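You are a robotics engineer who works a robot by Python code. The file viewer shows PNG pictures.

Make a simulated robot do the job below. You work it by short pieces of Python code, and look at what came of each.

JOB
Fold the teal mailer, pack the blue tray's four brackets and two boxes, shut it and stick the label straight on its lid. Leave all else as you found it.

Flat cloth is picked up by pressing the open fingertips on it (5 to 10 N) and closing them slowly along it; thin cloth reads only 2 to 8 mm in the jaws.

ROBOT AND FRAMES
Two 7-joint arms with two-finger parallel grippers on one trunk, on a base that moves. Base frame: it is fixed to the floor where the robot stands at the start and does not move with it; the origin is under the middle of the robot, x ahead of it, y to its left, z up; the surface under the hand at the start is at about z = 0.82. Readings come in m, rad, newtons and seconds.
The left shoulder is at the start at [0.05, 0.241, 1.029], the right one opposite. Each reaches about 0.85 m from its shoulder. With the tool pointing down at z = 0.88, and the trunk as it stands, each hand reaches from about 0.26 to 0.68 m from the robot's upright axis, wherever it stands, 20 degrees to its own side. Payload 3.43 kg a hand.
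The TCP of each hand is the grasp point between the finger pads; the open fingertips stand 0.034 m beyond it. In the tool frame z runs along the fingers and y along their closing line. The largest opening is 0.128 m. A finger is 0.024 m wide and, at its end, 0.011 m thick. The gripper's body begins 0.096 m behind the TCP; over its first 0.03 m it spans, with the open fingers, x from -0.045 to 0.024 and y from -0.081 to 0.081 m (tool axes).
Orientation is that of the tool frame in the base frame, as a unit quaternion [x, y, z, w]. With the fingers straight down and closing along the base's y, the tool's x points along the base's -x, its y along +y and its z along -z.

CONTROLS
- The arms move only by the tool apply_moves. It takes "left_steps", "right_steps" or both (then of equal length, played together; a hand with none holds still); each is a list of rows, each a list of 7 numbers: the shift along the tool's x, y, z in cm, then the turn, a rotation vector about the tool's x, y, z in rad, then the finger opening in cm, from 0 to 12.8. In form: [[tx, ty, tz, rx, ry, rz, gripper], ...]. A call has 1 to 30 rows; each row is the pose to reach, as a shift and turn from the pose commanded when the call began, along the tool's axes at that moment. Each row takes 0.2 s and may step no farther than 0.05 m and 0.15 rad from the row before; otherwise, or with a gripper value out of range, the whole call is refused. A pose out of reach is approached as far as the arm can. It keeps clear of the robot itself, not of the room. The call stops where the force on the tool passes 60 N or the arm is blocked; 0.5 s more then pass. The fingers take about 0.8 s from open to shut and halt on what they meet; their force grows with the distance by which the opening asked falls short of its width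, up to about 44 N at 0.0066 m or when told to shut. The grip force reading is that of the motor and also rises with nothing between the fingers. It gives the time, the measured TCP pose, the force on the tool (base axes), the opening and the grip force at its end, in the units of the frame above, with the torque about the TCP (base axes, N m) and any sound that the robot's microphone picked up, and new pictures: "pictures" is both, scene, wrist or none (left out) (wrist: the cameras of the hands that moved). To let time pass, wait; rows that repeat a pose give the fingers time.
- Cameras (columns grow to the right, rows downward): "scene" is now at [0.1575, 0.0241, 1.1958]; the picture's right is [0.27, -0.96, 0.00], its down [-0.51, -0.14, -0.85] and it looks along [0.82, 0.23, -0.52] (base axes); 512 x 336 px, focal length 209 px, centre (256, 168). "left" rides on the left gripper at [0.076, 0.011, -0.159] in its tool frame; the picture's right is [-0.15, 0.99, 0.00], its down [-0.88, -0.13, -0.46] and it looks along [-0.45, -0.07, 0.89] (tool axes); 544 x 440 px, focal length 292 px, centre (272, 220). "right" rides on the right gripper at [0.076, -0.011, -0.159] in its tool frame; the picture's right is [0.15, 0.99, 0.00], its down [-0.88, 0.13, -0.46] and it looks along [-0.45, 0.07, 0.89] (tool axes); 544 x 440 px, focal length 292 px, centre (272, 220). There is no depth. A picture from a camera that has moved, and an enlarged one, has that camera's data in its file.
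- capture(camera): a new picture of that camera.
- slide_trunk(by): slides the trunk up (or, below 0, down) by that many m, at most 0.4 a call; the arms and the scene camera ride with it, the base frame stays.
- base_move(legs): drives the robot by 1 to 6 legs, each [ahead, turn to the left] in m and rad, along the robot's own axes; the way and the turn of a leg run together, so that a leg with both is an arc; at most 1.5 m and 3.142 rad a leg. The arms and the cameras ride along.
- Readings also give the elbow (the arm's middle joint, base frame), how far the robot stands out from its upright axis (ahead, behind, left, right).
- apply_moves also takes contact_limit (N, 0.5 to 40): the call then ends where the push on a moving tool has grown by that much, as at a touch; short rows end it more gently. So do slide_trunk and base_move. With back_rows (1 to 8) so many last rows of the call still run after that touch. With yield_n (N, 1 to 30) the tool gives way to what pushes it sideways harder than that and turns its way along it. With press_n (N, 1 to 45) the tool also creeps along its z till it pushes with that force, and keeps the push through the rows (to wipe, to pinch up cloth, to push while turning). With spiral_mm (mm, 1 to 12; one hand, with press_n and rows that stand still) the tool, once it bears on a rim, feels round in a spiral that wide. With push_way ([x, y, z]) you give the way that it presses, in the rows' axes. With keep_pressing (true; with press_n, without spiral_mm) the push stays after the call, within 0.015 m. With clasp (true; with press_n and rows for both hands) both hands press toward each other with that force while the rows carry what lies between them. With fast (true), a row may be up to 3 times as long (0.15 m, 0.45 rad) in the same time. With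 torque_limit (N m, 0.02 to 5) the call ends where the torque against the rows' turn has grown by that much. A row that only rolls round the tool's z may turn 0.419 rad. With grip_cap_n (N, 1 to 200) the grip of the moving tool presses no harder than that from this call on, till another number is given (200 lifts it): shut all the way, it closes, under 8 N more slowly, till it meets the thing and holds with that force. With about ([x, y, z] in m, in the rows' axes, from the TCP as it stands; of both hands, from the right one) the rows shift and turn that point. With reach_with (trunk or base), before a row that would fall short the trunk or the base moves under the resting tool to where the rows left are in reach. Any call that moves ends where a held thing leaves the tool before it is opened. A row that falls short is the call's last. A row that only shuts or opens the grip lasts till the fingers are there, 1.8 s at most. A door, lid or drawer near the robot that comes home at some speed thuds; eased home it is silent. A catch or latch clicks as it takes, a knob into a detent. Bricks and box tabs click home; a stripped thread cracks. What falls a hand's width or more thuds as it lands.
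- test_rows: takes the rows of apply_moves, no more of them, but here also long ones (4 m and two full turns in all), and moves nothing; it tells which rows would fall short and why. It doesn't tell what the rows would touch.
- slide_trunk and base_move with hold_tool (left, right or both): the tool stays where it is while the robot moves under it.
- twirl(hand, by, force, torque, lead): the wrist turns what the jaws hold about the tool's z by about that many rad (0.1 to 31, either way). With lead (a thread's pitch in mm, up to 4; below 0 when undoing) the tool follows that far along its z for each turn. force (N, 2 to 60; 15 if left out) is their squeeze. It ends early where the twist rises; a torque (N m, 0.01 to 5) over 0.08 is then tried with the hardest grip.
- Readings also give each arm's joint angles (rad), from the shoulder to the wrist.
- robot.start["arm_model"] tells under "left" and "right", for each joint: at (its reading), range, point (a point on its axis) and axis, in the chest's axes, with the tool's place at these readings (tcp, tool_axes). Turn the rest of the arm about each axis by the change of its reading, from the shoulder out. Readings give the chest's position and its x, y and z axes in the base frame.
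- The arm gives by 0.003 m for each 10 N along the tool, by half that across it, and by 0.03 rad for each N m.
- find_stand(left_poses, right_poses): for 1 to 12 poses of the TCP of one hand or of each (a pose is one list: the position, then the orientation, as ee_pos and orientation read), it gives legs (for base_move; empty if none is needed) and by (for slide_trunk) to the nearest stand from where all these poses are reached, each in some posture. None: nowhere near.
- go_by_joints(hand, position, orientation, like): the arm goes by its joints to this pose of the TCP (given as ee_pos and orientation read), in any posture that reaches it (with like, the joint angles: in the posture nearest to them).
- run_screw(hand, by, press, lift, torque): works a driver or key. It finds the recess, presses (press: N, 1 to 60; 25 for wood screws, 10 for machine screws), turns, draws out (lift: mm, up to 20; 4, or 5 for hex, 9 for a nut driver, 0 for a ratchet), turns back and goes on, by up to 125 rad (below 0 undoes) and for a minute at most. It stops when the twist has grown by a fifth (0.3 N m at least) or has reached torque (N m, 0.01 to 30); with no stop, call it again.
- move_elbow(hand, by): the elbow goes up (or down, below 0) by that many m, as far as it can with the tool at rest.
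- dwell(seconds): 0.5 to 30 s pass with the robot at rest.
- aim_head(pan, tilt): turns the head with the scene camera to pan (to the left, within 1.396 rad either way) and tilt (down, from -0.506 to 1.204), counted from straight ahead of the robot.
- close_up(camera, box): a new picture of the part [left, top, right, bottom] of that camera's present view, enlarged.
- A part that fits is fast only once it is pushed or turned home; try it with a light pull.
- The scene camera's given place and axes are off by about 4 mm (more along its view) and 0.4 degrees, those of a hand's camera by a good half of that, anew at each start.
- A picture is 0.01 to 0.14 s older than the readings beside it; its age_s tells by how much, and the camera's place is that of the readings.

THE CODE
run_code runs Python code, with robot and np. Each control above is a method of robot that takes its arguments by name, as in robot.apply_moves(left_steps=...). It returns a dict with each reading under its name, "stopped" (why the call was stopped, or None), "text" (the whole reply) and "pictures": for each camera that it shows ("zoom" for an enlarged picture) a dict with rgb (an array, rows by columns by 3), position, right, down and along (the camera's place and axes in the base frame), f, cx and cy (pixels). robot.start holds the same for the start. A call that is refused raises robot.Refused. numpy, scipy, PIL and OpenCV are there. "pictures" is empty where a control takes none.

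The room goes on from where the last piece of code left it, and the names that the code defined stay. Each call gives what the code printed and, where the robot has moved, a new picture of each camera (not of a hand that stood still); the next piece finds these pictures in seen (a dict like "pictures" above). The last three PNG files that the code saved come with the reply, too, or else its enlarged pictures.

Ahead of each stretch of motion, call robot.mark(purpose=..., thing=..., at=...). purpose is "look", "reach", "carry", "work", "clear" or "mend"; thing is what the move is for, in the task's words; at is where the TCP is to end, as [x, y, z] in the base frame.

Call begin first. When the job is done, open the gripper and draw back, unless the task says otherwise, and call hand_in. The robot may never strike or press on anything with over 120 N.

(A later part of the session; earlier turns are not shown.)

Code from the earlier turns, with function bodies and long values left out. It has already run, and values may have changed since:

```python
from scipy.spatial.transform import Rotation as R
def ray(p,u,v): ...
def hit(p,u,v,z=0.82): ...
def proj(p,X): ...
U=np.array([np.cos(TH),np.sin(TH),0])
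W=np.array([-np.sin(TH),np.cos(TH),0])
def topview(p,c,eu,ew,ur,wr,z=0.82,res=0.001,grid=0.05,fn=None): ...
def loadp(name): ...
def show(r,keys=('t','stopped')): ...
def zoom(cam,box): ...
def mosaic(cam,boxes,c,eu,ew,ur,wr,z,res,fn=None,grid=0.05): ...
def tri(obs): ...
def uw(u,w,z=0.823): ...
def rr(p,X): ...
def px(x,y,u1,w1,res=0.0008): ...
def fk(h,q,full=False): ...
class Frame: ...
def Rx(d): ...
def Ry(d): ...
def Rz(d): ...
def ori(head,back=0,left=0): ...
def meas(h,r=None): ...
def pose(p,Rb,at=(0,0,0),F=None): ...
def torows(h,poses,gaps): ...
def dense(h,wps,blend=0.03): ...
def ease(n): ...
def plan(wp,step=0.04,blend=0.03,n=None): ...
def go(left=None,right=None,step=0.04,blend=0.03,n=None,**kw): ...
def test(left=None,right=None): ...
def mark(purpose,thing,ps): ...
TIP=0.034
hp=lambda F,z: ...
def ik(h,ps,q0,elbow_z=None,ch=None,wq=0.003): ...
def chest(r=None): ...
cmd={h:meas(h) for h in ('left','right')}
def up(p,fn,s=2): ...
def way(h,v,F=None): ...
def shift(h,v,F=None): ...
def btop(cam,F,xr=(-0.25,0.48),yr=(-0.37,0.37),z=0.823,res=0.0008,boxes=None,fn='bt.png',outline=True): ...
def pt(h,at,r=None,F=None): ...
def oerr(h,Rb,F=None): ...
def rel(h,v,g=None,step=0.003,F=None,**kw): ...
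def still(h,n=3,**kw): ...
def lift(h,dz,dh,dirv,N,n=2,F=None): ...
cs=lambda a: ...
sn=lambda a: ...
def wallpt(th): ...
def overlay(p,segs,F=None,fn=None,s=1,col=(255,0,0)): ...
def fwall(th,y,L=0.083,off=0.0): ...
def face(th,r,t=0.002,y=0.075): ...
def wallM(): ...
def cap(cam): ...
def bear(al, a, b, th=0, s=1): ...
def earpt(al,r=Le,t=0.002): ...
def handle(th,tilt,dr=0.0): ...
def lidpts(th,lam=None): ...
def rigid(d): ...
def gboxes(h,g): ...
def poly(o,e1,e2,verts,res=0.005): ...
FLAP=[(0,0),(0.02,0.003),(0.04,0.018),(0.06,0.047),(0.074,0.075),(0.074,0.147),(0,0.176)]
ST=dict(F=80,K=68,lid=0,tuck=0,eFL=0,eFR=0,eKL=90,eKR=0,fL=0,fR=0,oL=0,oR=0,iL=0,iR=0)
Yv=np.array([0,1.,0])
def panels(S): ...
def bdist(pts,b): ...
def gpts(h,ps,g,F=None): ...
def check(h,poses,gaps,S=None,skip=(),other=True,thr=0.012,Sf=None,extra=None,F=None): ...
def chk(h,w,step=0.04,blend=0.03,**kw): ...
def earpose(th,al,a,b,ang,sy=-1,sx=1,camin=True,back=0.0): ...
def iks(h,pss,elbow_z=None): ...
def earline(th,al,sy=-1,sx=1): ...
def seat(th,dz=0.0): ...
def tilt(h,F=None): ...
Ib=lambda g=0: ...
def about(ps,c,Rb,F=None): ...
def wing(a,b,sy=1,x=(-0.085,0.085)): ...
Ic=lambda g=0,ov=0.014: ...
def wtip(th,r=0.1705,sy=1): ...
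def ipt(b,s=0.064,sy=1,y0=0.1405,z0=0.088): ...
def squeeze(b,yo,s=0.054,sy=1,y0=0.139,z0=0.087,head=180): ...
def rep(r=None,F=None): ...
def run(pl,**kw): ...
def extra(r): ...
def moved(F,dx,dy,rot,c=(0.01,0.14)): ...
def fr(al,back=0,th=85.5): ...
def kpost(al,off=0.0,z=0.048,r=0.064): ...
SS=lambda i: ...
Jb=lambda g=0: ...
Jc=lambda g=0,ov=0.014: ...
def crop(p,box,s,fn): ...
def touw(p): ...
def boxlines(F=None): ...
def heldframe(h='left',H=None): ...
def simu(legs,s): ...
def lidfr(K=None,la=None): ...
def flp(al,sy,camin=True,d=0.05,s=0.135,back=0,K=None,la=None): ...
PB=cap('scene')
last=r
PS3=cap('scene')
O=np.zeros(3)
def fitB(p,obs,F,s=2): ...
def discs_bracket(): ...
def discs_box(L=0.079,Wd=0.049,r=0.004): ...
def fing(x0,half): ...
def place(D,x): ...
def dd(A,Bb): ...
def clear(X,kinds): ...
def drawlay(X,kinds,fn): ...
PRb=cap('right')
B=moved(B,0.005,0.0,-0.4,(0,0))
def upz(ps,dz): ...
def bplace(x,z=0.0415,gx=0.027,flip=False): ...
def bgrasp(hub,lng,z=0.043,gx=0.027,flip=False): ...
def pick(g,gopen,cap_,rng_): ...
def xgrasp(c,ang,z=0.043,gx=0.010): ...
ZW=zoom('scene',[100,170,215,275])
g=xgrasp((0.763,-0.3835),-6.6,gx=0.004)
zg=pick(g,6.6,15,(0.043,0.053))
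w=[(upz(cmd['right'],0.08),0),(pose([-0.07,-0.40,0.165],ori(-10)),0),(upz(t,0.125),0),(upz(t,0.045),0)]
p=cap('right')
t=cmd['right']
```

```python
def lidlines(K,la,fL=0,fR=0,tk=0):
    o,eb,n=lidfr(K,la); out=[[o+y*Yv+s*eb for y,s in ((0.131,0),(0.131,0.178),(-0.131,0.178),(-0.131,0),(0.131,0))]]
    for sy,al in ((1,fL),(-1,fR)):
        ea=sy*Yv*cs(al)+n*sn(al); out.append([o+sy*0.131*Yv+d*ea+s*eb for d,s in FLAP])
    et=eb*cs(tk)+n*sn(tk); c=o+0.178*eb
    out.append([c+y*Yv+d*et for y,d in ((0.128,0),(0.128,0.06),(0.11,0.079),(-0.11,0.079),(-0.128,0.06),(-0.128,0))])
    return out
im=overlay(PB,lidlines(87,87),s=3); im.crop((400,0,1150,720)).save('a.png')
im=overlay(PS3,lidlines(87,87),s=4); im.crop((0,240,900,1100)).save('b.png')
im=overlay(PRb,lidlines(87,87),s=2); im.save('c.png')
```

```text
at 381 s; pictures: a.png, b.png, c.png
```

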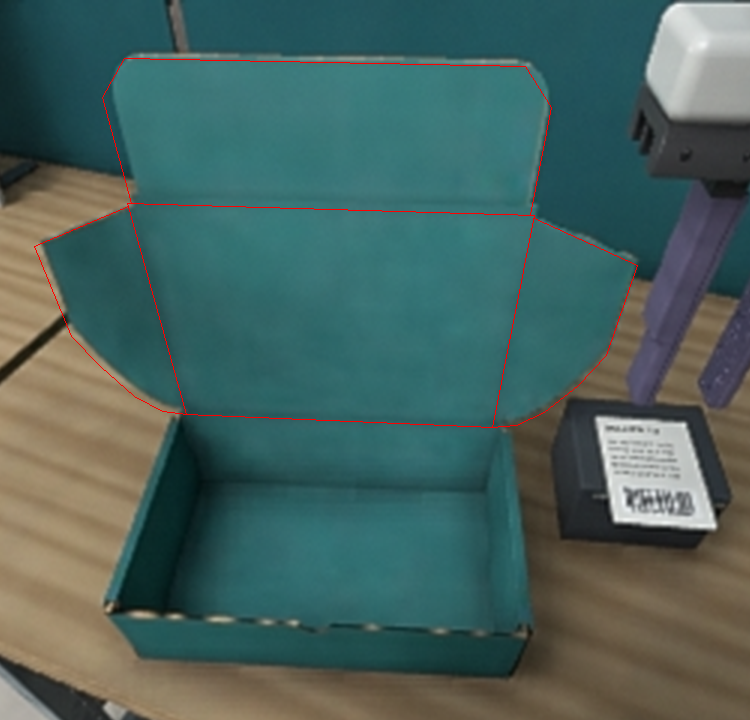

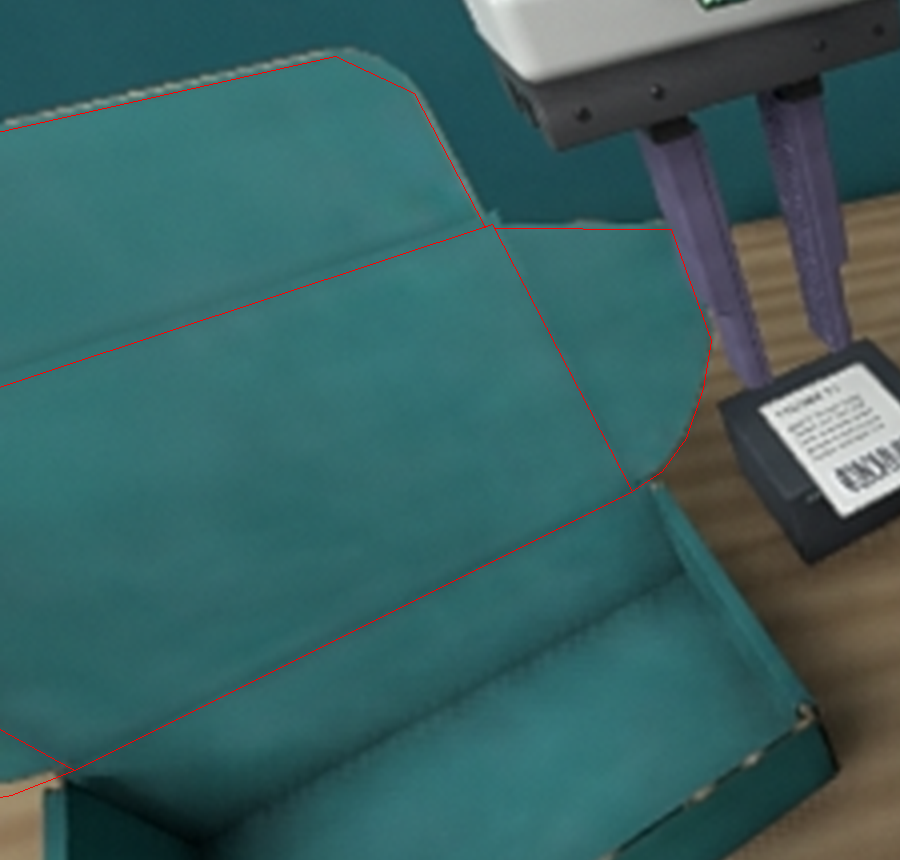

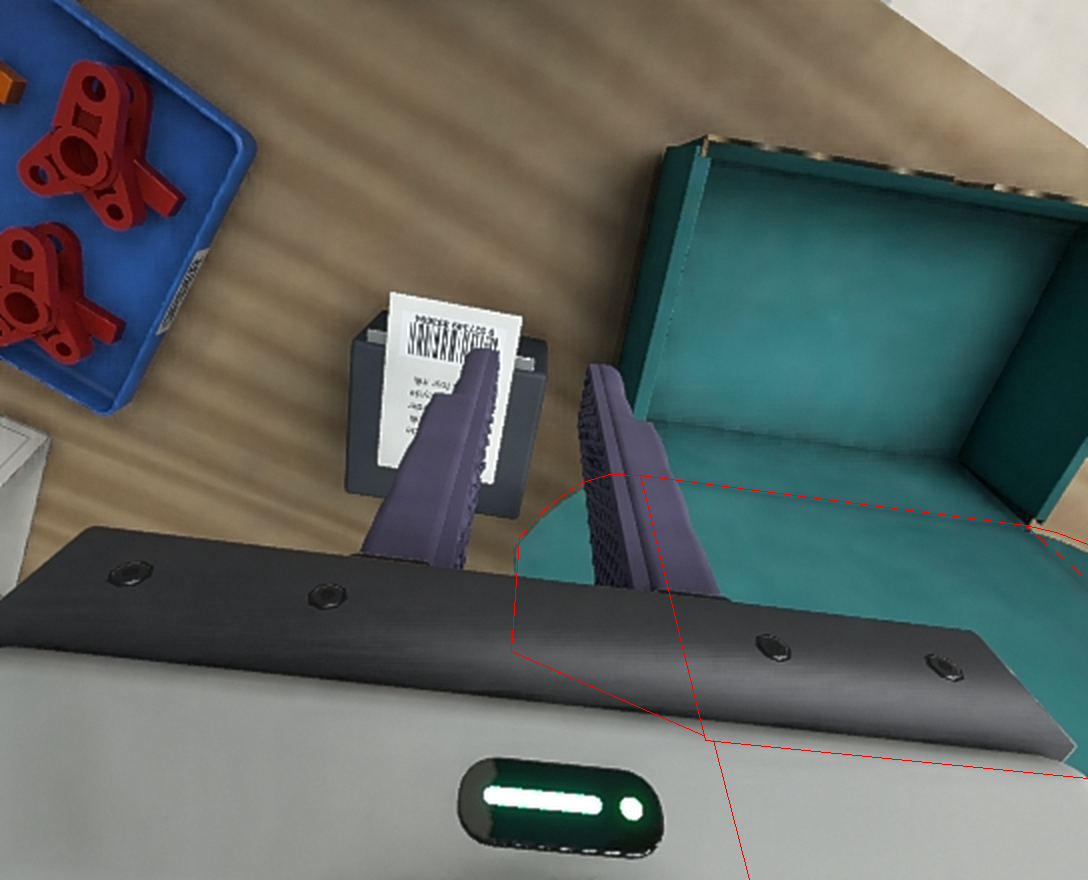

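```python
ST.update(K=87,F=87.5,lid=-0.3)
SL=0.141
def fL(a,**k): return flp(a,1,False,s=k.pop('s',SL),d=k.pop('d',0.052),**k)
def fR(a,**k): return flp(a,-1,True,s=k.pop('s',SL),d=k.pop('d',0.052),**k)
t=cmd['right']
wR=[(upz(t,0.12),5.7),(pose([-0.02,-0.20,0.22],ori(45)),4),(fR(0,d=0.115),3.4)]
wL=[(pose([0.04,0.27,0.25],ori(110)),3.4),(fL(0,d=0.115),3.4)]
chk('right',wR+[(fR(0),3.4)],thr=0.02,skip=('eFR','oR','iR','table')); chk('left',wL+[(fL(0),3.4)],thr=0.02)
iks('right',[x[0] for x in wR]+[fR(a) for a in (0,50,100,147,85)]); print(); iks('left',[x[0] for x in wL]+[fL(a) for a in (0,50,100,147,85)])
A=list(range(0,148,7))
Sf=lambda i:dict(ST,fL=A[i],fR=A[i])
check('right',[fR(a) for a in A],[0.3]*len(A),Sf=Sf,skip=('fR',),other=([fL(a) for a in A],[0.3]*len(A)),thr=0.04)
check('left',[fL(a) for a in A],[0.3]*len(A),Sf=Sf,skip=('fL',),other=([fR(a) for a in A],[0.3]*len(A)),thr=0.04)
def tk(ph,al,a=0.046,y=-0.108,K=None,L=0.179):
    """side pinch on the tuck; ph lid angle above the rim plane, al tuck bend"""
    o,eb,n=lidfr(K,180-ph); c=o+L*eb; et=eb*cs(al)+n*sn(al); z=Yv; x=-et
    return pose(c+a*et+y*Yv,np.c_[x,np.cross(z,x),z],(0,0,TIP))
print(); iks('right',[fR(85),fR(85,d=0.11),pose([0.08,-0.2,0.33],Rx(45)@ori(-45)),tk(93,0,y=-0.15),tk(93,0),tk(80,45),tk(60,90),tk(40,90)])
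```

```text
right 37 rows; near: {'table/': (0.0176, 0), 'fR/f+': (0.017, 35), 'fR/f-': (0.017, 36)}
left 18 rows; near: {'fL/f+': (0.017, 16), 'fL/f-': (0.017, 17), 'tuck/body': (0.0172, 17)}
   [ 1.74  0.35 -1.52  1.78 -1.39  1.65  1.44] 0.0 0.0 [ 0.34 -0.33  0.05]
   [ 1.77  0.66 -1.37  1.85 -1.32  1.83  0.45] 0.0 0.0 [ 0.3  -0.42  0.05]
   [ 1.82  0.47 -1.41  1.13 -1.44  1.96 -0.85] 0.0 0.0 [ 0.33 -0.36  0.07]
   [ 1.83  0.32 -1.41  1.07 -1.42  1.94 -0.76] 0.0 0.0 [ 0.34 -0.32  0.08]
   [ 1.86  0.38 -1.45  1.28 -1.32  1.9   0.27] 0.0 0.0 [ 0.33 -0.34  0.09]
   [ 1.91  0.29 -1.52  1.26 -1.25  1.84  1.21] 0.0 0.0 [ 0.33 -0.31  0.1 ]
   [ 1.94  0.14 -1.6   1.05 -1.21  1.81  1.95] 0.0 0.0 [ 0.34 -0.26  0.11]
   [ 1.9   0.32 -1.49  1.29 -1.26  1.86  0.95] 0.0 0.0 [ 0.33 -0.32  0.1 ]

   [ 1.82  0.91 -1.4   1.54  1.72 -1.94 -0.57] 0.0 0.0 [0.25 0.47 0.05]
   [ 1.86  0.64 -1.48  1.1   1.7  -1.96 -1.08] 0.0 0.0 [0.3  0.41 0.08]
   [ 1.85  0.53 -1.47  1.12  1.73 -1.94 -0.94] 0.0 0.0 [0.32 0.38 0.08]
   [ 1.9   0.6  -1.51  1.35  1.83 -1.91  0.09] 0.0 0.0 [0.3  0.4  0.09]
   [ 1.95  0.54 -1.58  1.38  1.91 -1.85  1.06] 0.0 0.0 [0.31 0.38 0.1 ]
   [ 1.98  0.4  -1.67  1.23  1.95 -1.8   1.84] 0.0 0.0 [0.32 0.34 0.12]
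   [ 1.94  0.57 -1.57  1.4   1.9  -1.86  0.78] 0.0 0.0 [0.3  0.39 0.1 ]
right 22 rows; near: {'tuck/body': (0.014, 16), 'lid/f-': (0.0113, 21), 'lid/F-': (0.0064, 21), 'tuck/f-': (0.0118, 21), 'tuck/F-': (0.0063, 21), 'lid/f+': (0.0231, 21), 'lid/F+': (0.023, 21), 'tuck/f+': (0.0232, 21), 'tuck/F+': (0.023, 21), 'other/body': (0.0268, 20), 'other/wrist': (0.0364, 21)}
left 22 rows; near: {'tuck/body': (0.014, 14), 'lid/f-': (0.0115, 21), 'lid/F-': (0.0064, 21), 'tuck/f-': (0.0118, 21), 'tuck/F-': (0.0063, 21), 'lid/f+': (0.0232, 21), 'lid/F+': (0.023, 21), 'tuck/f+': (0.0232, 21), 'tuck/F+': (0.023, 21), 'other/body': (0.0268, 20), 'other/wrist': (0.0364, 21), 'other/cam': (0.04, 21)}

   [ 1.86  0.32 -1.43  1.29 -1.31  1.89  0.96] 0.0 0.0 [ 0.34 -0.32  0.09]
   [ 1.88  0.43 -1.4   1.56 -1.23  1.88  1.14] 0.0 0.0 [ 0.33 -0.35  0.09]
   [ 1.73  0.79 -1.23  1.34 -0.93  1.54  1.51] 0.0 0.0 [ 0.28 -0.45  0.04]
   [ 1.28  0.86 -1.12  1.31 -0.31  1.18  1.8 ] 0.0 0.0 [ 0.26 -0.47 -0.05]
   [ 1.29  0.81 -1.14  1.36 -0.33  1.08  1.82] 0.0 0.0 [ 0.27 -0.45 -0.06]
   [ 0.97  0.96 -0.86  1.75 -0.48  0.95  0.91] 0.0 0.0 [ 0.21 -0.49 -0.1 ]
   [ 0.47  0.95 -0.52  1.95 -0.67  0.95 -0.24] 0.0 0.0 [ 0.15 -0.49 -0.16]
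   [ 0.2   0.92 -0.41  2.02 -0.73  0.97 -0.7 ] 0.0 0.0 [ 0.11 -0.48 -0.19]
at 381 s; pictures: none, as the robot has not moved
```

```python
pl=plan({'left':wL,'right':wR},0.04,0.03)
r=robot.test_rows(left_steps=torows('left',*pl['left']),right_steps=torows('right',*pl['right'])); print(r['text'])
```

```text
every row is in reach
at 381 s; pictures: scene
```

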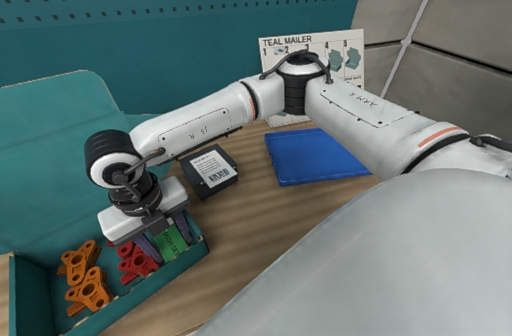

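```python
mark('reach',"side flaps of the teal mailer's lid",fR(0))
r=run(pl); rep(r)
for h in ('left','right'): print(h,(B.iv(meas(h)[0]-cmd[h][0])*1000).round(1),np.degrees(R.from_matrix(meas(h)[1]@cmd[h][1].T).as_rotvec()).round(2))
robot.mark(purpose='look',thing="teal mailer's lid",at=last['right_ee_pos'])
r=robot.aim_head(pan=0.1,tilt=0.72); last=r
overlay(cap('right'),lidlines(87,86.7),fn='a.png',s=2)
overlay(cap('left'),lidlines(87,86.7),fn='b.png',s=2)
overlay(cap('scene'),lidlines(87,86.7),fn='c.png',s=2)
```

```text
t 384.8 stopped: None
 l box [106.1, 247.1, 260.3] F [0.2, -1.2, -0.9] T [-0.01, 0.03, 0.02] gap 0.0340 gf 0.0 q [1.92, 0.64, -1.6, 1.1, 1.77, -1.9, -1.09]
 r box [106.5, -247.8, 258.5] F [-0.1, 0.5, 0.6] T [0.01, 0.01, -0.01] gap 0.0338 gf 0.1 q [1.92, 0.48, -1.59, 1.14, -1.31, 1.87, -0.87]
left [ 0.1  1.1 -0.3] [ 0.03 -0.06 -0.14]
right [ 0.6 -1.8 -2.1] [ 0.04  0.11 -0.14]
at 386 s; pictures: scene, right, left, a.png, b.png, c.png
```

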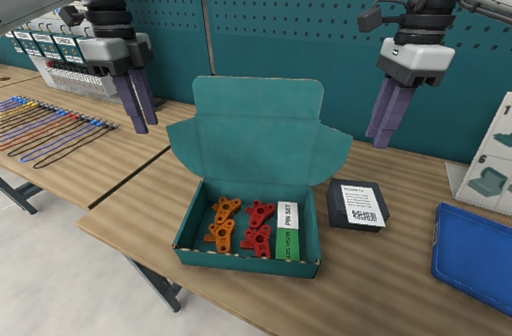

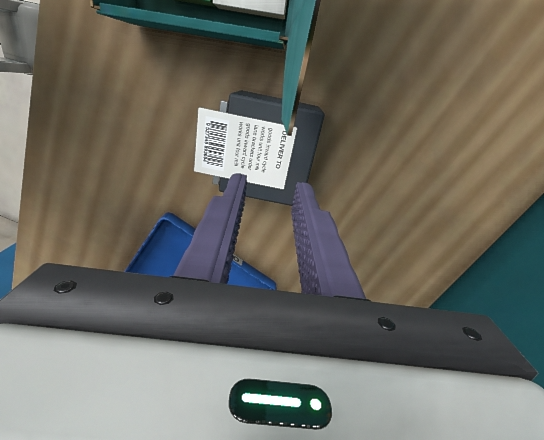

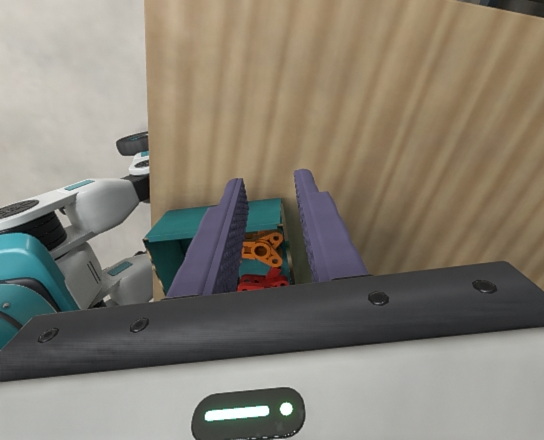

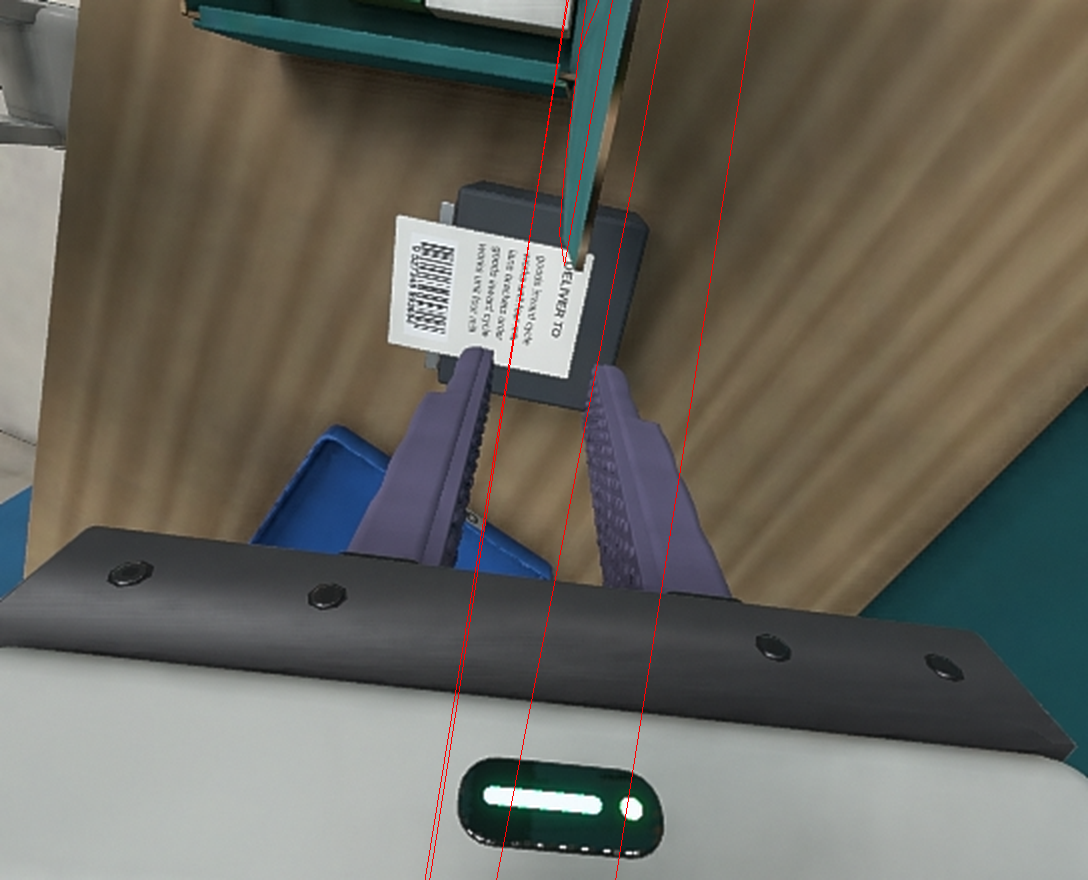

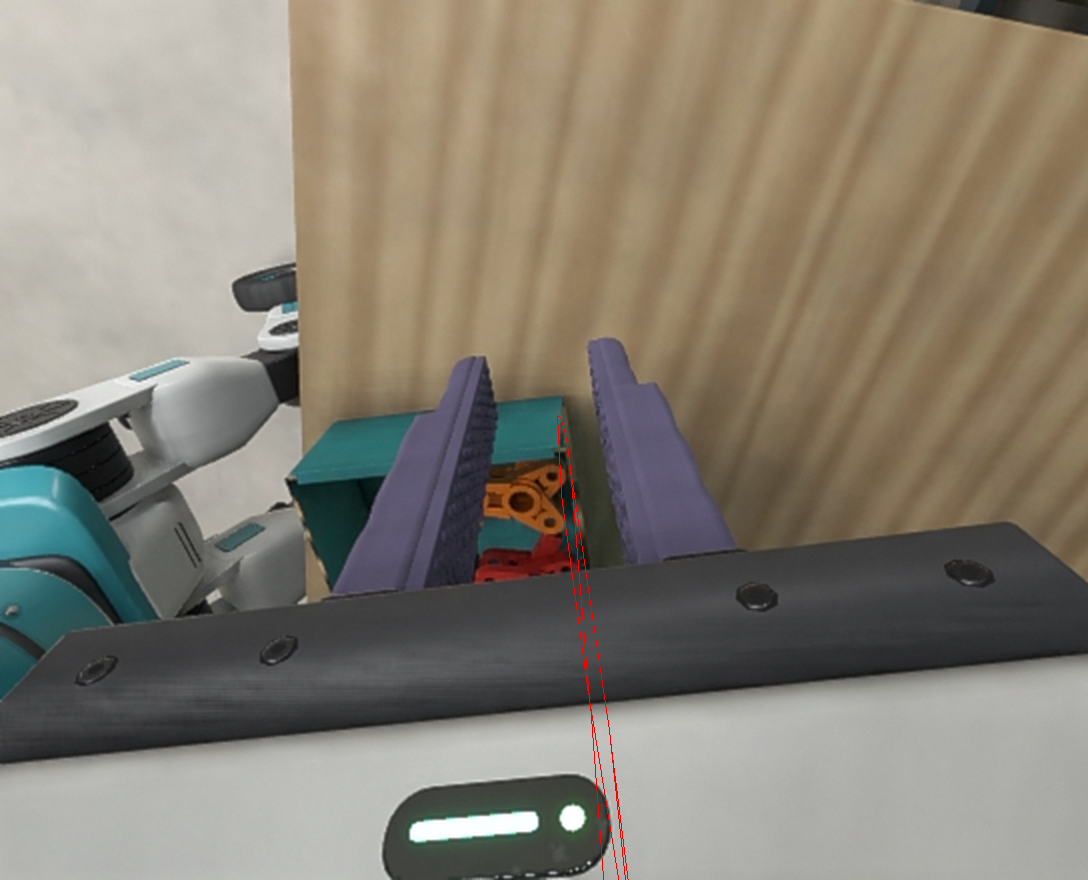

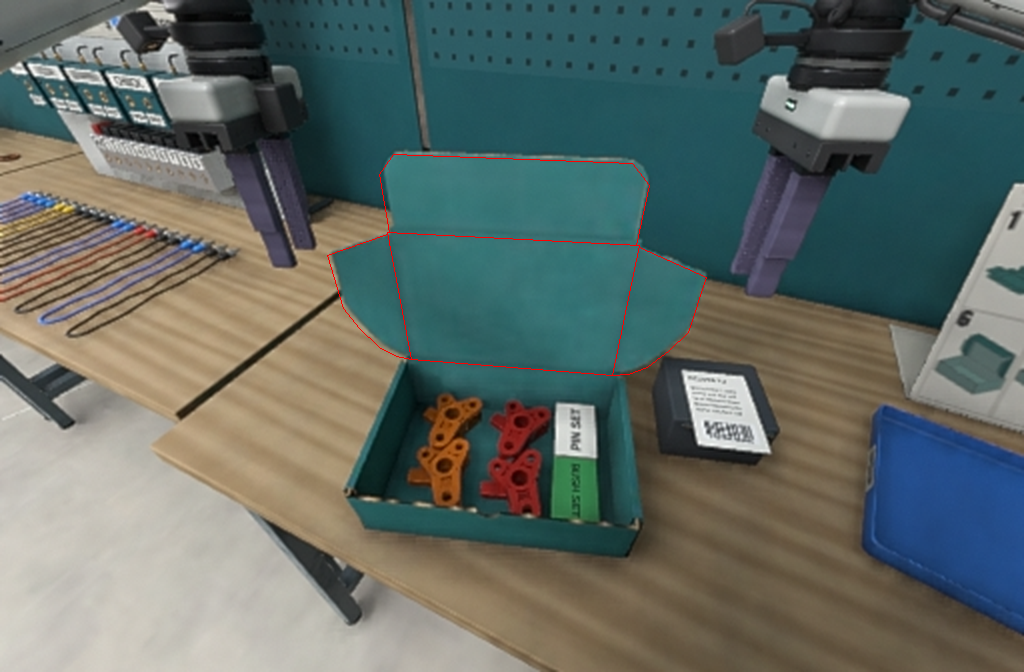

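```python
ZL_t=zoom('right',[185,85,335,210]); PS4=cap('scene')
ST['lid']=-1.0
for h in ('left','right'): cmd[h]=(meas(h)[0],cmd[h][1])
go(left=[(fL(0),2.2)],right=[(fR(0),2.2)],step=0.025)
run({'left':([fL(0)],[0]),'right':([fR(0)],[0])},grip_cap_n=26); rep()
assert 0.001<last['left_finger_gap']<0.005 and 0.001<last['right_finger_gap']<0.005
A=[3,8,15,23,31,39,47,55,60,62]
mark('work',"side flaps of the teal mailer's lid",fR(85))
run({'left':([fL(a) for a in A],[0]*len(A)),'right':([fR(a) for a in A],[0]*len(A))}); rep()
overlay(cap('scene'),lidlines(87,86,62,62),fn='c.png',s=2)
```

```text
t 388.0 stopped: None
 l box [109.0, 184.5, 261.0] F [1.1, 0.2, -1.5] T [0.01, -0.01, 0.01] gap 0.0221 gf 0.1 q [1.91, 0.52, -1.57, 1.09, 1.8, -1.9, -0.97]
 r box [107.5, -181.8, 262.4] F [-0.8, -0.4, 0.0] T [0.01, 0.04, 0.0] gap 0.0222 gf 0.1 q [1.95, 0.31, -1.65, 1.03, -1.23, 1.84, -0.81]
t 390.0 stopped: None
 l box [109.5, 184.4, 261.0] F [-0.7, -0.4, -0.1] T [0.06, -0.09, -0.02] gap 0.0021 gf 27.1 q [1.91, 0.52, -1.57, 1.08, 1.8, -1.91, -0.98]
 r box [107.6, -182.1, 262.3] F [1.3, -0.4, 0.4] T [0.01, -0.08, -0.09] gap 0.0021 gf 27.4 q [1.95, 0.31, -1.65, 1.04, -1.23, 1.84, -0.81]
t 392.5 stopped: None
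 l box [62.1, 156.0, 263.2] F [3.7, 2.9, 2.3] T [0.02, -0.2, 0.11] gap 0.0021 gf 26.9 q [1.98, 0.59, -1.64, 1.35, 1.92, -1.85, 0.31]
 r box [61.8, -155.3, 264.6] F [-0.9, -2.3, 1.3] T [0.05, -0.23, 0.03] gap 0.0021 gf 27.1 q [2.05, 0.35, -1.74, 1.27, -1.09, 1.74, 0.45]
at 392 s; pictures: scene, right, left, c.png
```

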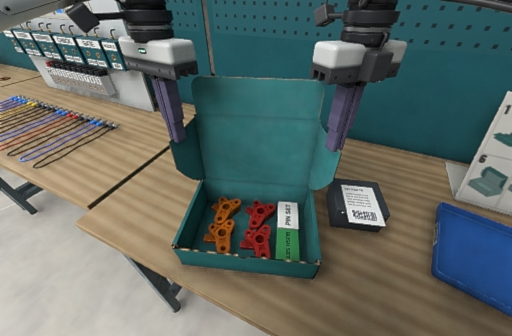

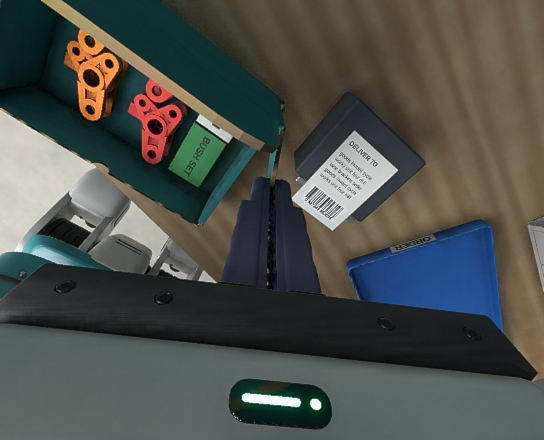

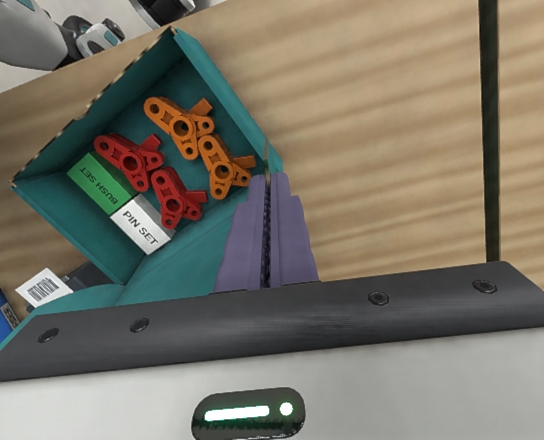

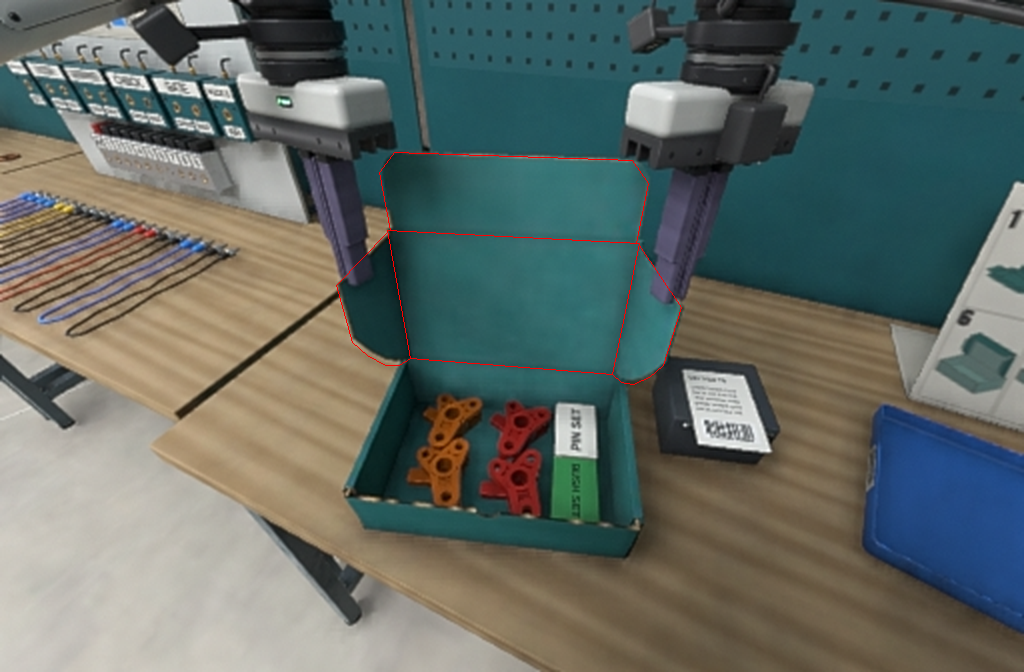

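```python
A=[66,73,81,89,97,105,113,121,129,136,142,146,147.5]
r=run({'left':([fL(a) for a in A],[0]*len(A)),'right':([fR(a) for a in A],[0]*len(A))}); rep()
assert r['stopped'] is None
overlay(cap('scene'),lidlines(87,86,147,147),fn='a.png',s=2)
last=robot.dwell(seconds=3.0); rep()
A=[144,137,129,121,113,105,97,90,85,82]
r=run({'left':([fL(a) for a in A]+[fL(82)]*2,[0]*len(A)+[1.6,2.8]),'right':([fR(a) for a in A]+[fR(82)]*2,[0]*len(A)+[1.6,2.8])}); rep()
overlay(zoom('scene',[150,60,370,204]),lidlines(87,86,82,82),fn='c.png',s=2)
```

```text
t 395.4 stopped: None
 l box [81.1, 89.1, 263.6] F [-0.5, 6.4, 1.4] T [0.04, -0.03, 0.05] gap 0.0021 gf 27.0 q [2.05, 0.37, -1.8, 1.18, 2.06, -1.75, 1.8]
 r box [80.8, -88.5, 263.0] F [-0.1, -3.1, 3.0] T [-0.05, -0.05, 0.0] gap 0.0021 gf 27.4 q [2.09, 0.09, -1.9, 1.0, -0.93, 1.69, 1.86]
t 398.4 stopped: None
 l box [81.1, 89.0, 263.5] F [-0.1, 5.8, 0.2] T [0.05, -0.05, 0.04] gap 0.0021 gf 26.9 q [2.06, 0.37, -1.8, 1.18, 2.06, -1.75, 1.8]
 r box [80.8, -88.5, 263.0] F [-0.6, -2.5, 2.5] T [-0.04, 0.01, -0.04] gap 0.0021 gf 26.5 q [2.09, 0.09, -1.9, 1.0, -0.93, 1.69, 1.86]
t 401.7 stopped: None
 l box [56.4, 136.9, 263.5] F [-0.7, 0.2, 0.3] T [0.03, 0.01, 0.01] gap 0.0280 gf 0.0 q [2.01, 0.56, -1.67, 1.38, 1.96, -1.82, 0.7]
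 r box [56.0, -137.4, 266.0] F [0.4, 0.6, 0.3] T [0.01, 0.02, -0.01] gap 0.0277 gf 0.1 q [2.06, 0.31, -1.76, 1.26, -1.06, 1.73, 0.81]
at 402 s; pictures: scene, right, left, a.png, c.png
```

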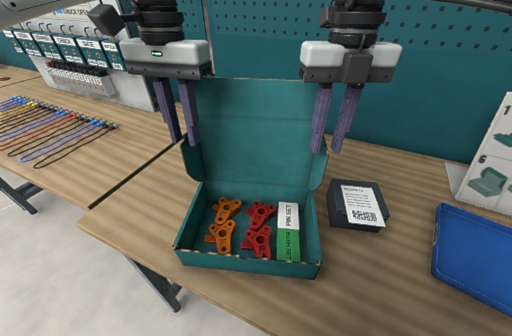

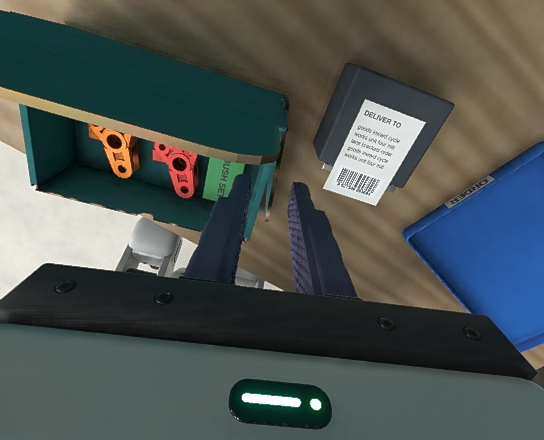

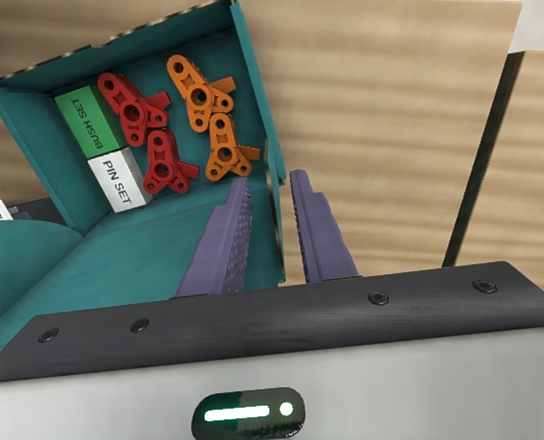

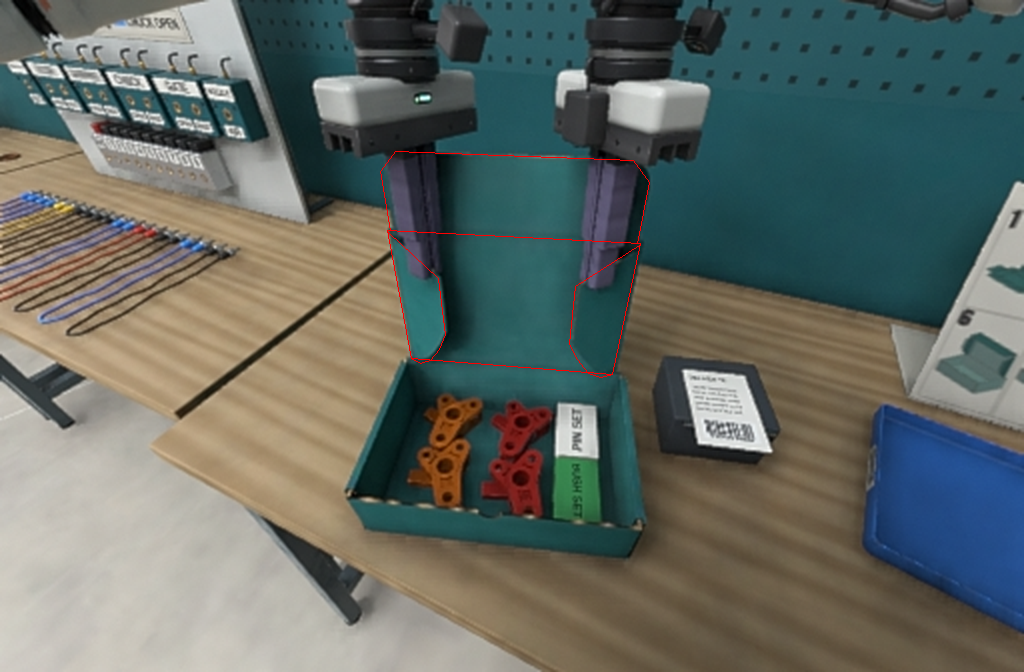

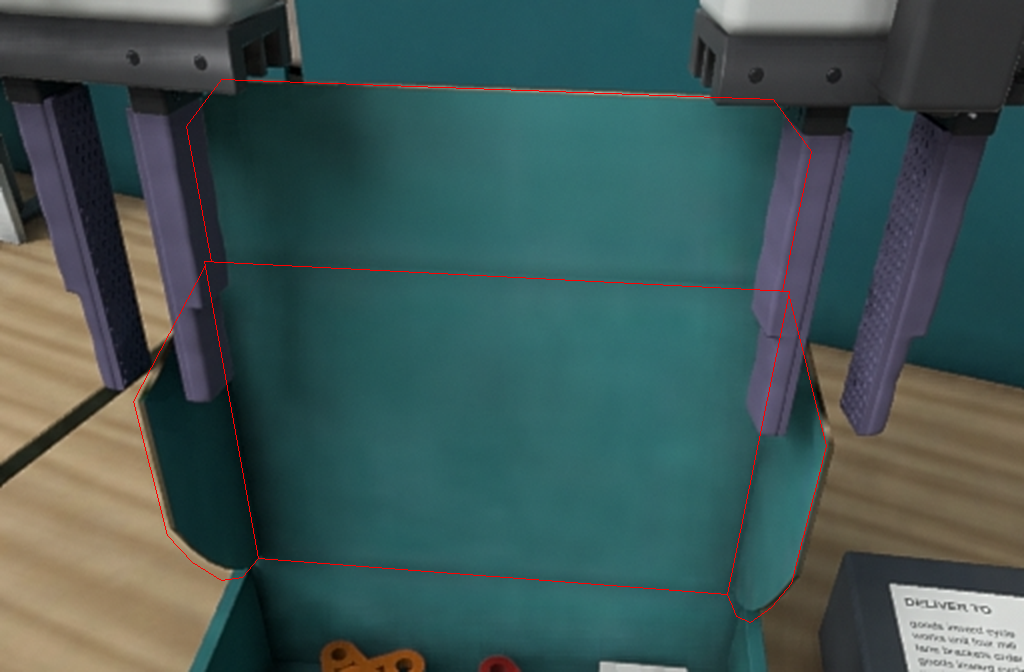

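```python
B=moved(B,0.0,-0.0023,0,(0,0)); ST.update(fL=82,fR=82)
def tk(ph,al,a=0.046,y=-0.110,K=None,L=0.179):
    o,eb,n=lidfr(K,180-ph); c=o+L*eb; et=eb*cs(al)+n*sn(al); z=Yv; x=-et
    return pose(c+a*et+y*Yv,np.c_[x,np.cross(z,x),z],(0,0,TIP))
def mid(p1,p2,f,pos=None):
    Rm=p1[1]@R.from_rotvec(R.from_matrix(p1[1].T@p2[1]).as_rotvec()*f).as_matrix()
    return (p1[0]*(1-f)+p2[0]*f if pos is None else B.p(pos),Rm)
a0=fR(82,d=0.075,s=0.172); a2=tk(94,0,y=-0.165)
wR=[(a0,2.8),(mid(a0,a2,0.35,[0.05,-0.225,0.31]),3),(a2,3.2)]
wL=[(fL(82,d=0.06,s=0.172),2.8),(pose([0.12,0.245,0.27],ori(180)),6)]
chk('right',wR+[(tk(94,0),3)],thr=0.03); chk('left',wL,thr=0.03)
pl=plan({'left':wL,'right':wR},0.04,0.02)
r=robot.test_rows(left_steps=torows('left',*pl['left']),right_steps=torows('right',*pl['right'])); print(len(pl['left'][0]),r['text'])
PATH=[(94,3),(93.5,9),(92.5,16),(91,23),(89,29),(87,35),(84.5,41),(82,47),(79,52),(76,57),(73,62),(70,67),(67,72),(64,77),(61,82),(57,86),(51,88),(45,88),(41,88),(40,88)]
check('right',[tk(*x) for x in PATH],[0.3]*len(PATH),Sf=lambda i:dict(ST,lid=180-PATH[i][0]-87,tuck=PATH[i][1]),skip=('tuck',),other=False,thr=0.02)
```

```text
right 43 rows; near: {'fR/f+': (0.0124, 0), 'fR/f-': (0.0156, 1), 'fR/F+': (0.0269, 0), 'fR/F-': (0.0286, 0), 'tuck/f+': (0.015, 42), 'tuck/f-': (0.015, 42), 'tuck/F+': (0.0219, 42), 'tuck/F-': (0.0219, 42)}
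left 10 rows; near: {'fL/f+': (0.0156, 0), 'fL/f-': (0.0035, 3), 'fL/F+': (0.0283, 0), 'fL/F-': (0.0267, 0), 'tuck/body': (0.0257, 0), 'lid/f-': (0.0278, 4), 'tuck/F-': (0.0271, 4)}
21 every row is in reach
right 20 rows; near: {'fR/F+': (0.0076, 19), 'fR/f+': (0.0049, 16), 'fR/f-': (0.0178, 19)}
at 402 s; pictures: scene
```

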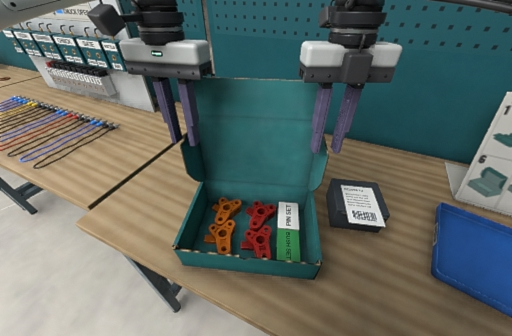

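```python
wL=[(fL(82,d=0.072,s=0.178),2.8),(pose([0.05,0.20,0.295],ori(176)),4),(pose([0.12,0.25,0.26],ori(180)),6)]
chk('left',wL,thr=0.02,blend=0.02)
pl=plan({'left':wL,'right':wR},0.04,0.02)
r=robot.test_rows(left_steps=torows('left',*pl['left']),right_steps=torows('right',*pl['right'])); print(len(pl['left'][0]),r['text'])
mark('reach',"tuck flap of the teal mailer's lid",tk(94,0))
r=run(pl); rep(r); print(r['right_elbow'])
def clip_overlay(p,segs,**k):
    out=[]
    for sg in segs:
        for a,b in zip(sg[:-1],sg[1:]):
            pts=[np.array(a)+(np.array(b)-np.array(a))*t for t in np.linspace(0,1,12)]
            pts=[x for x in pts if (B.p(x)-p['position'])@p['along']>0.04]
            if len(pts)>1: out.append(pts)
    return overlay(p,out,**k)
clip_overlay(cap('right'),lidlines(87,86,82,82),fn='a.png',s=2)
overlay(zoom('scene',[150,60,370,204]),lidlines(87,86,82,82),fn='c.png',s=2)
```

```text
left 12 rows; near: {'fL/f+': (0.0157, 0), 'fL/f-': (0.0123, 0)}
21 every row is in reach
t 406.5 stopped: None
 l box [120.1, 249.3, 258.7] F [-1.4, -0.4, 0.2] T [0.02, 0.01, -0.01] gap 0.0626 gf 0.1 q [2.0, 0.63, -1.76, 1.1, 1.85, -1.78, 0.46]
 r box [112.0, -199.9, 311.0] F [-0.7, -0.1, -0.2] T [-0.03, -0.0, -0.03] gap 0.0310 gf 0.0 q [1.58, 0.91, -1.62, 1.26, 0.04, 1.21, 1.6]
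[0.4635, -0.4262, 1.1395]
at 407 s; pictures: scene, right, left, a.png, c.png
```

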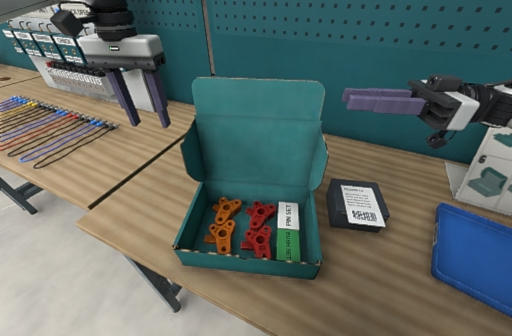

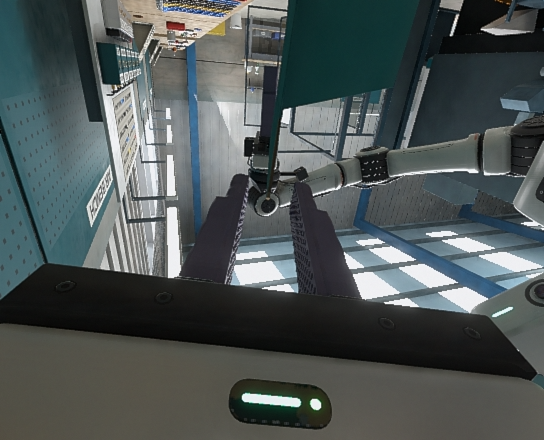

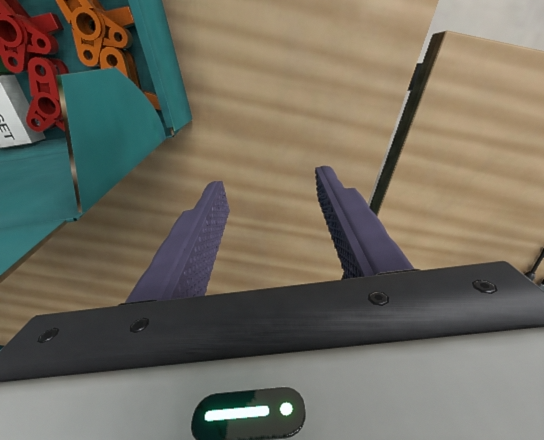

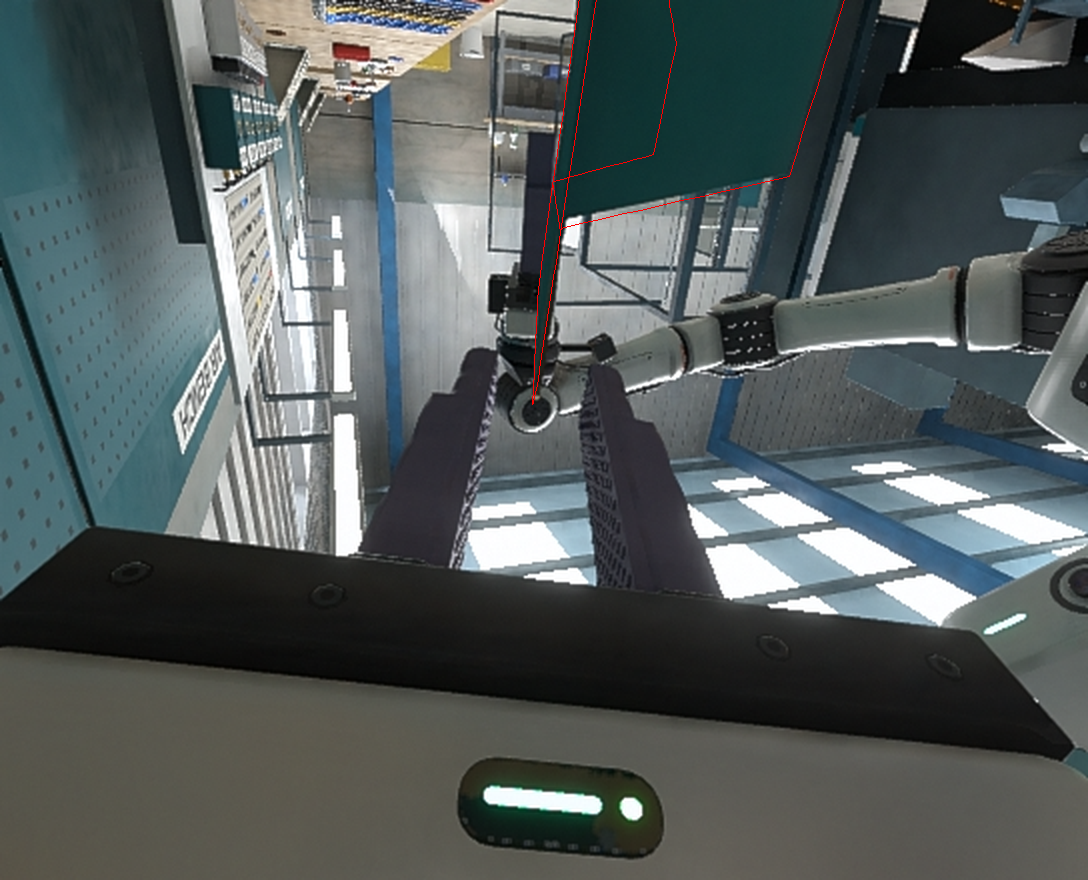

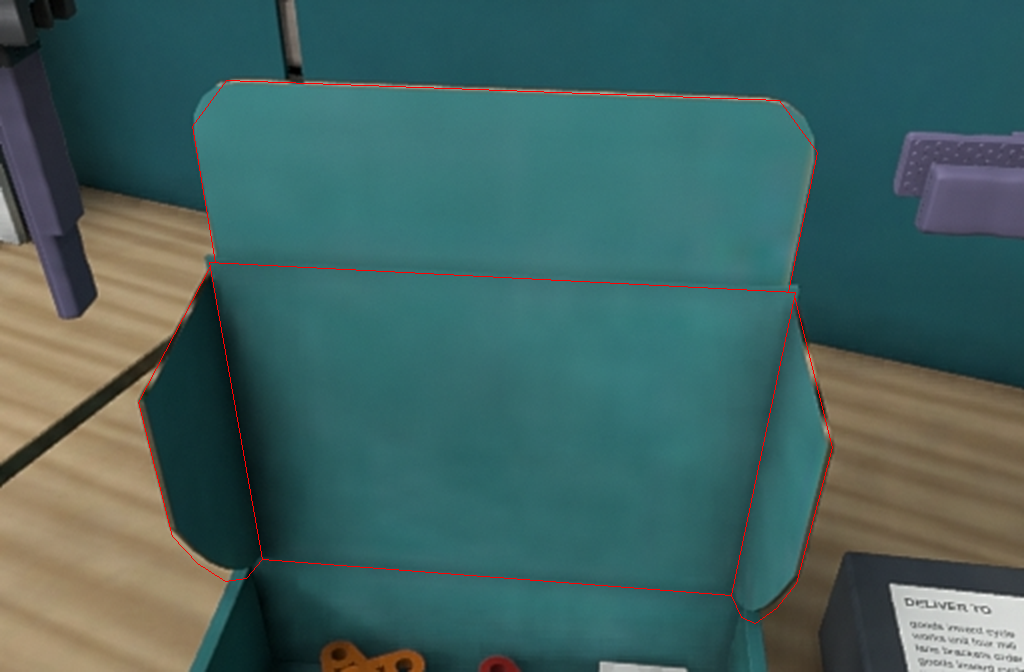

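```python
LL=0.1798
def tk(ph,al,a=0.046,y=-0.110,K=None,L=LL):
    o,eb,n=lidfr(K,180-ph); c=o+L*eb; et=eb*cs(al)+n*sn(al); z=Yv; x=-et
    return pose(c+a*et+y*Yv,np.c_[x,np.cross(z,x),z],(0,0,TIP))
cmd['right']=(meas('right')[0],cmd['right'][1])
go(right=[(tk(94,0),2.0)],step=0.025)
run({'right':([tk(94,0)],[0])},grip_cap_n=40); rep()
assert 0.001<last['right_finger_gap']<0.005
P1_=[(94,3),(94,9),(94,16),(93.5,24),(93,31),(92,38),(91,45),(90,52),(89,59),(88,66),(86.5,72),(85,78),(83.5,83),(82,86),(81,87)]
mark('work',"tuck flap of the teal mailer's lid",tk(40,88))
r=run({'right':([tk(*x) for x in P1_],[0]*len(P1_))}); rep(); print(r['right_elbow'])
overlay(zoom('scene',[150,90,400,280]),lidlines(87,180-81,82,82,87),fn='c.png',s=2)
clip_overlay(cap('left'),lidlines(87,180-81,82,82,87),fn='a.png',s=2)
```

```text
t 407.7 stopped: None
 l box [120.1, 249.3, 258.9] F [0.7, 0.1, 0.3] T [-0.03, -0.01, -0.01] gap 0.0595 gf 0.0 q [2.0, 0.63, -1.76, 1.1, 1.85, -1.78, 0.46]
 r box [111.6, -142.5, 311.3] F [-0.3, -0.1, 0.2] T [0.04, -0.01, -0.02] gap 0.0198 gf 0.1 q [1.57, 0.84, -1.6, 1.34, 0.03, 1.07, 1.6]
t 408.3 stopped: None
 l box [120.1, 249.4, 258.8] F [1.5, -0.6, 0.1] T [0.0, -0.01, -0.01] gap 0.0595 gf 0.0 q [2.0, 0.63, -1.76, 1.1, 1.85, -1.78, 0.46]
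 r box [111.7, -143.0, 311.3] F [0.4, 0.0, -0.5] T [0.02, -0.04, 0.03] gap 0.0019 gf 44.1 q [1.57, 0.84, -1.6, 1.34, 0.03, 1.07, 1.6]
t 412.4 stopped: None
 l box [120.3, 249.2, 258.8] F [0.2, 0.0, 0.8] T [0.02, 0.03, -0.03] gap 0.0595 gf 0.2 q [2.0, 0.63, -1.76, 1.1, 1.85, -1.78, 0.46]
 r box [19.8, -144.1, 259.3] F [0.6, -1.9, -0.1] T [-0.11, 0.32, -0.01] gap 0.0019 gf 44.3 q [1.15, 1.06, -1.22, 1.77, -0.22, 0.89, -0.08]
[0.4118, -0.4528, 1.0773]
at 412 s; pictures: scene, right, left, c.png, a.png
```

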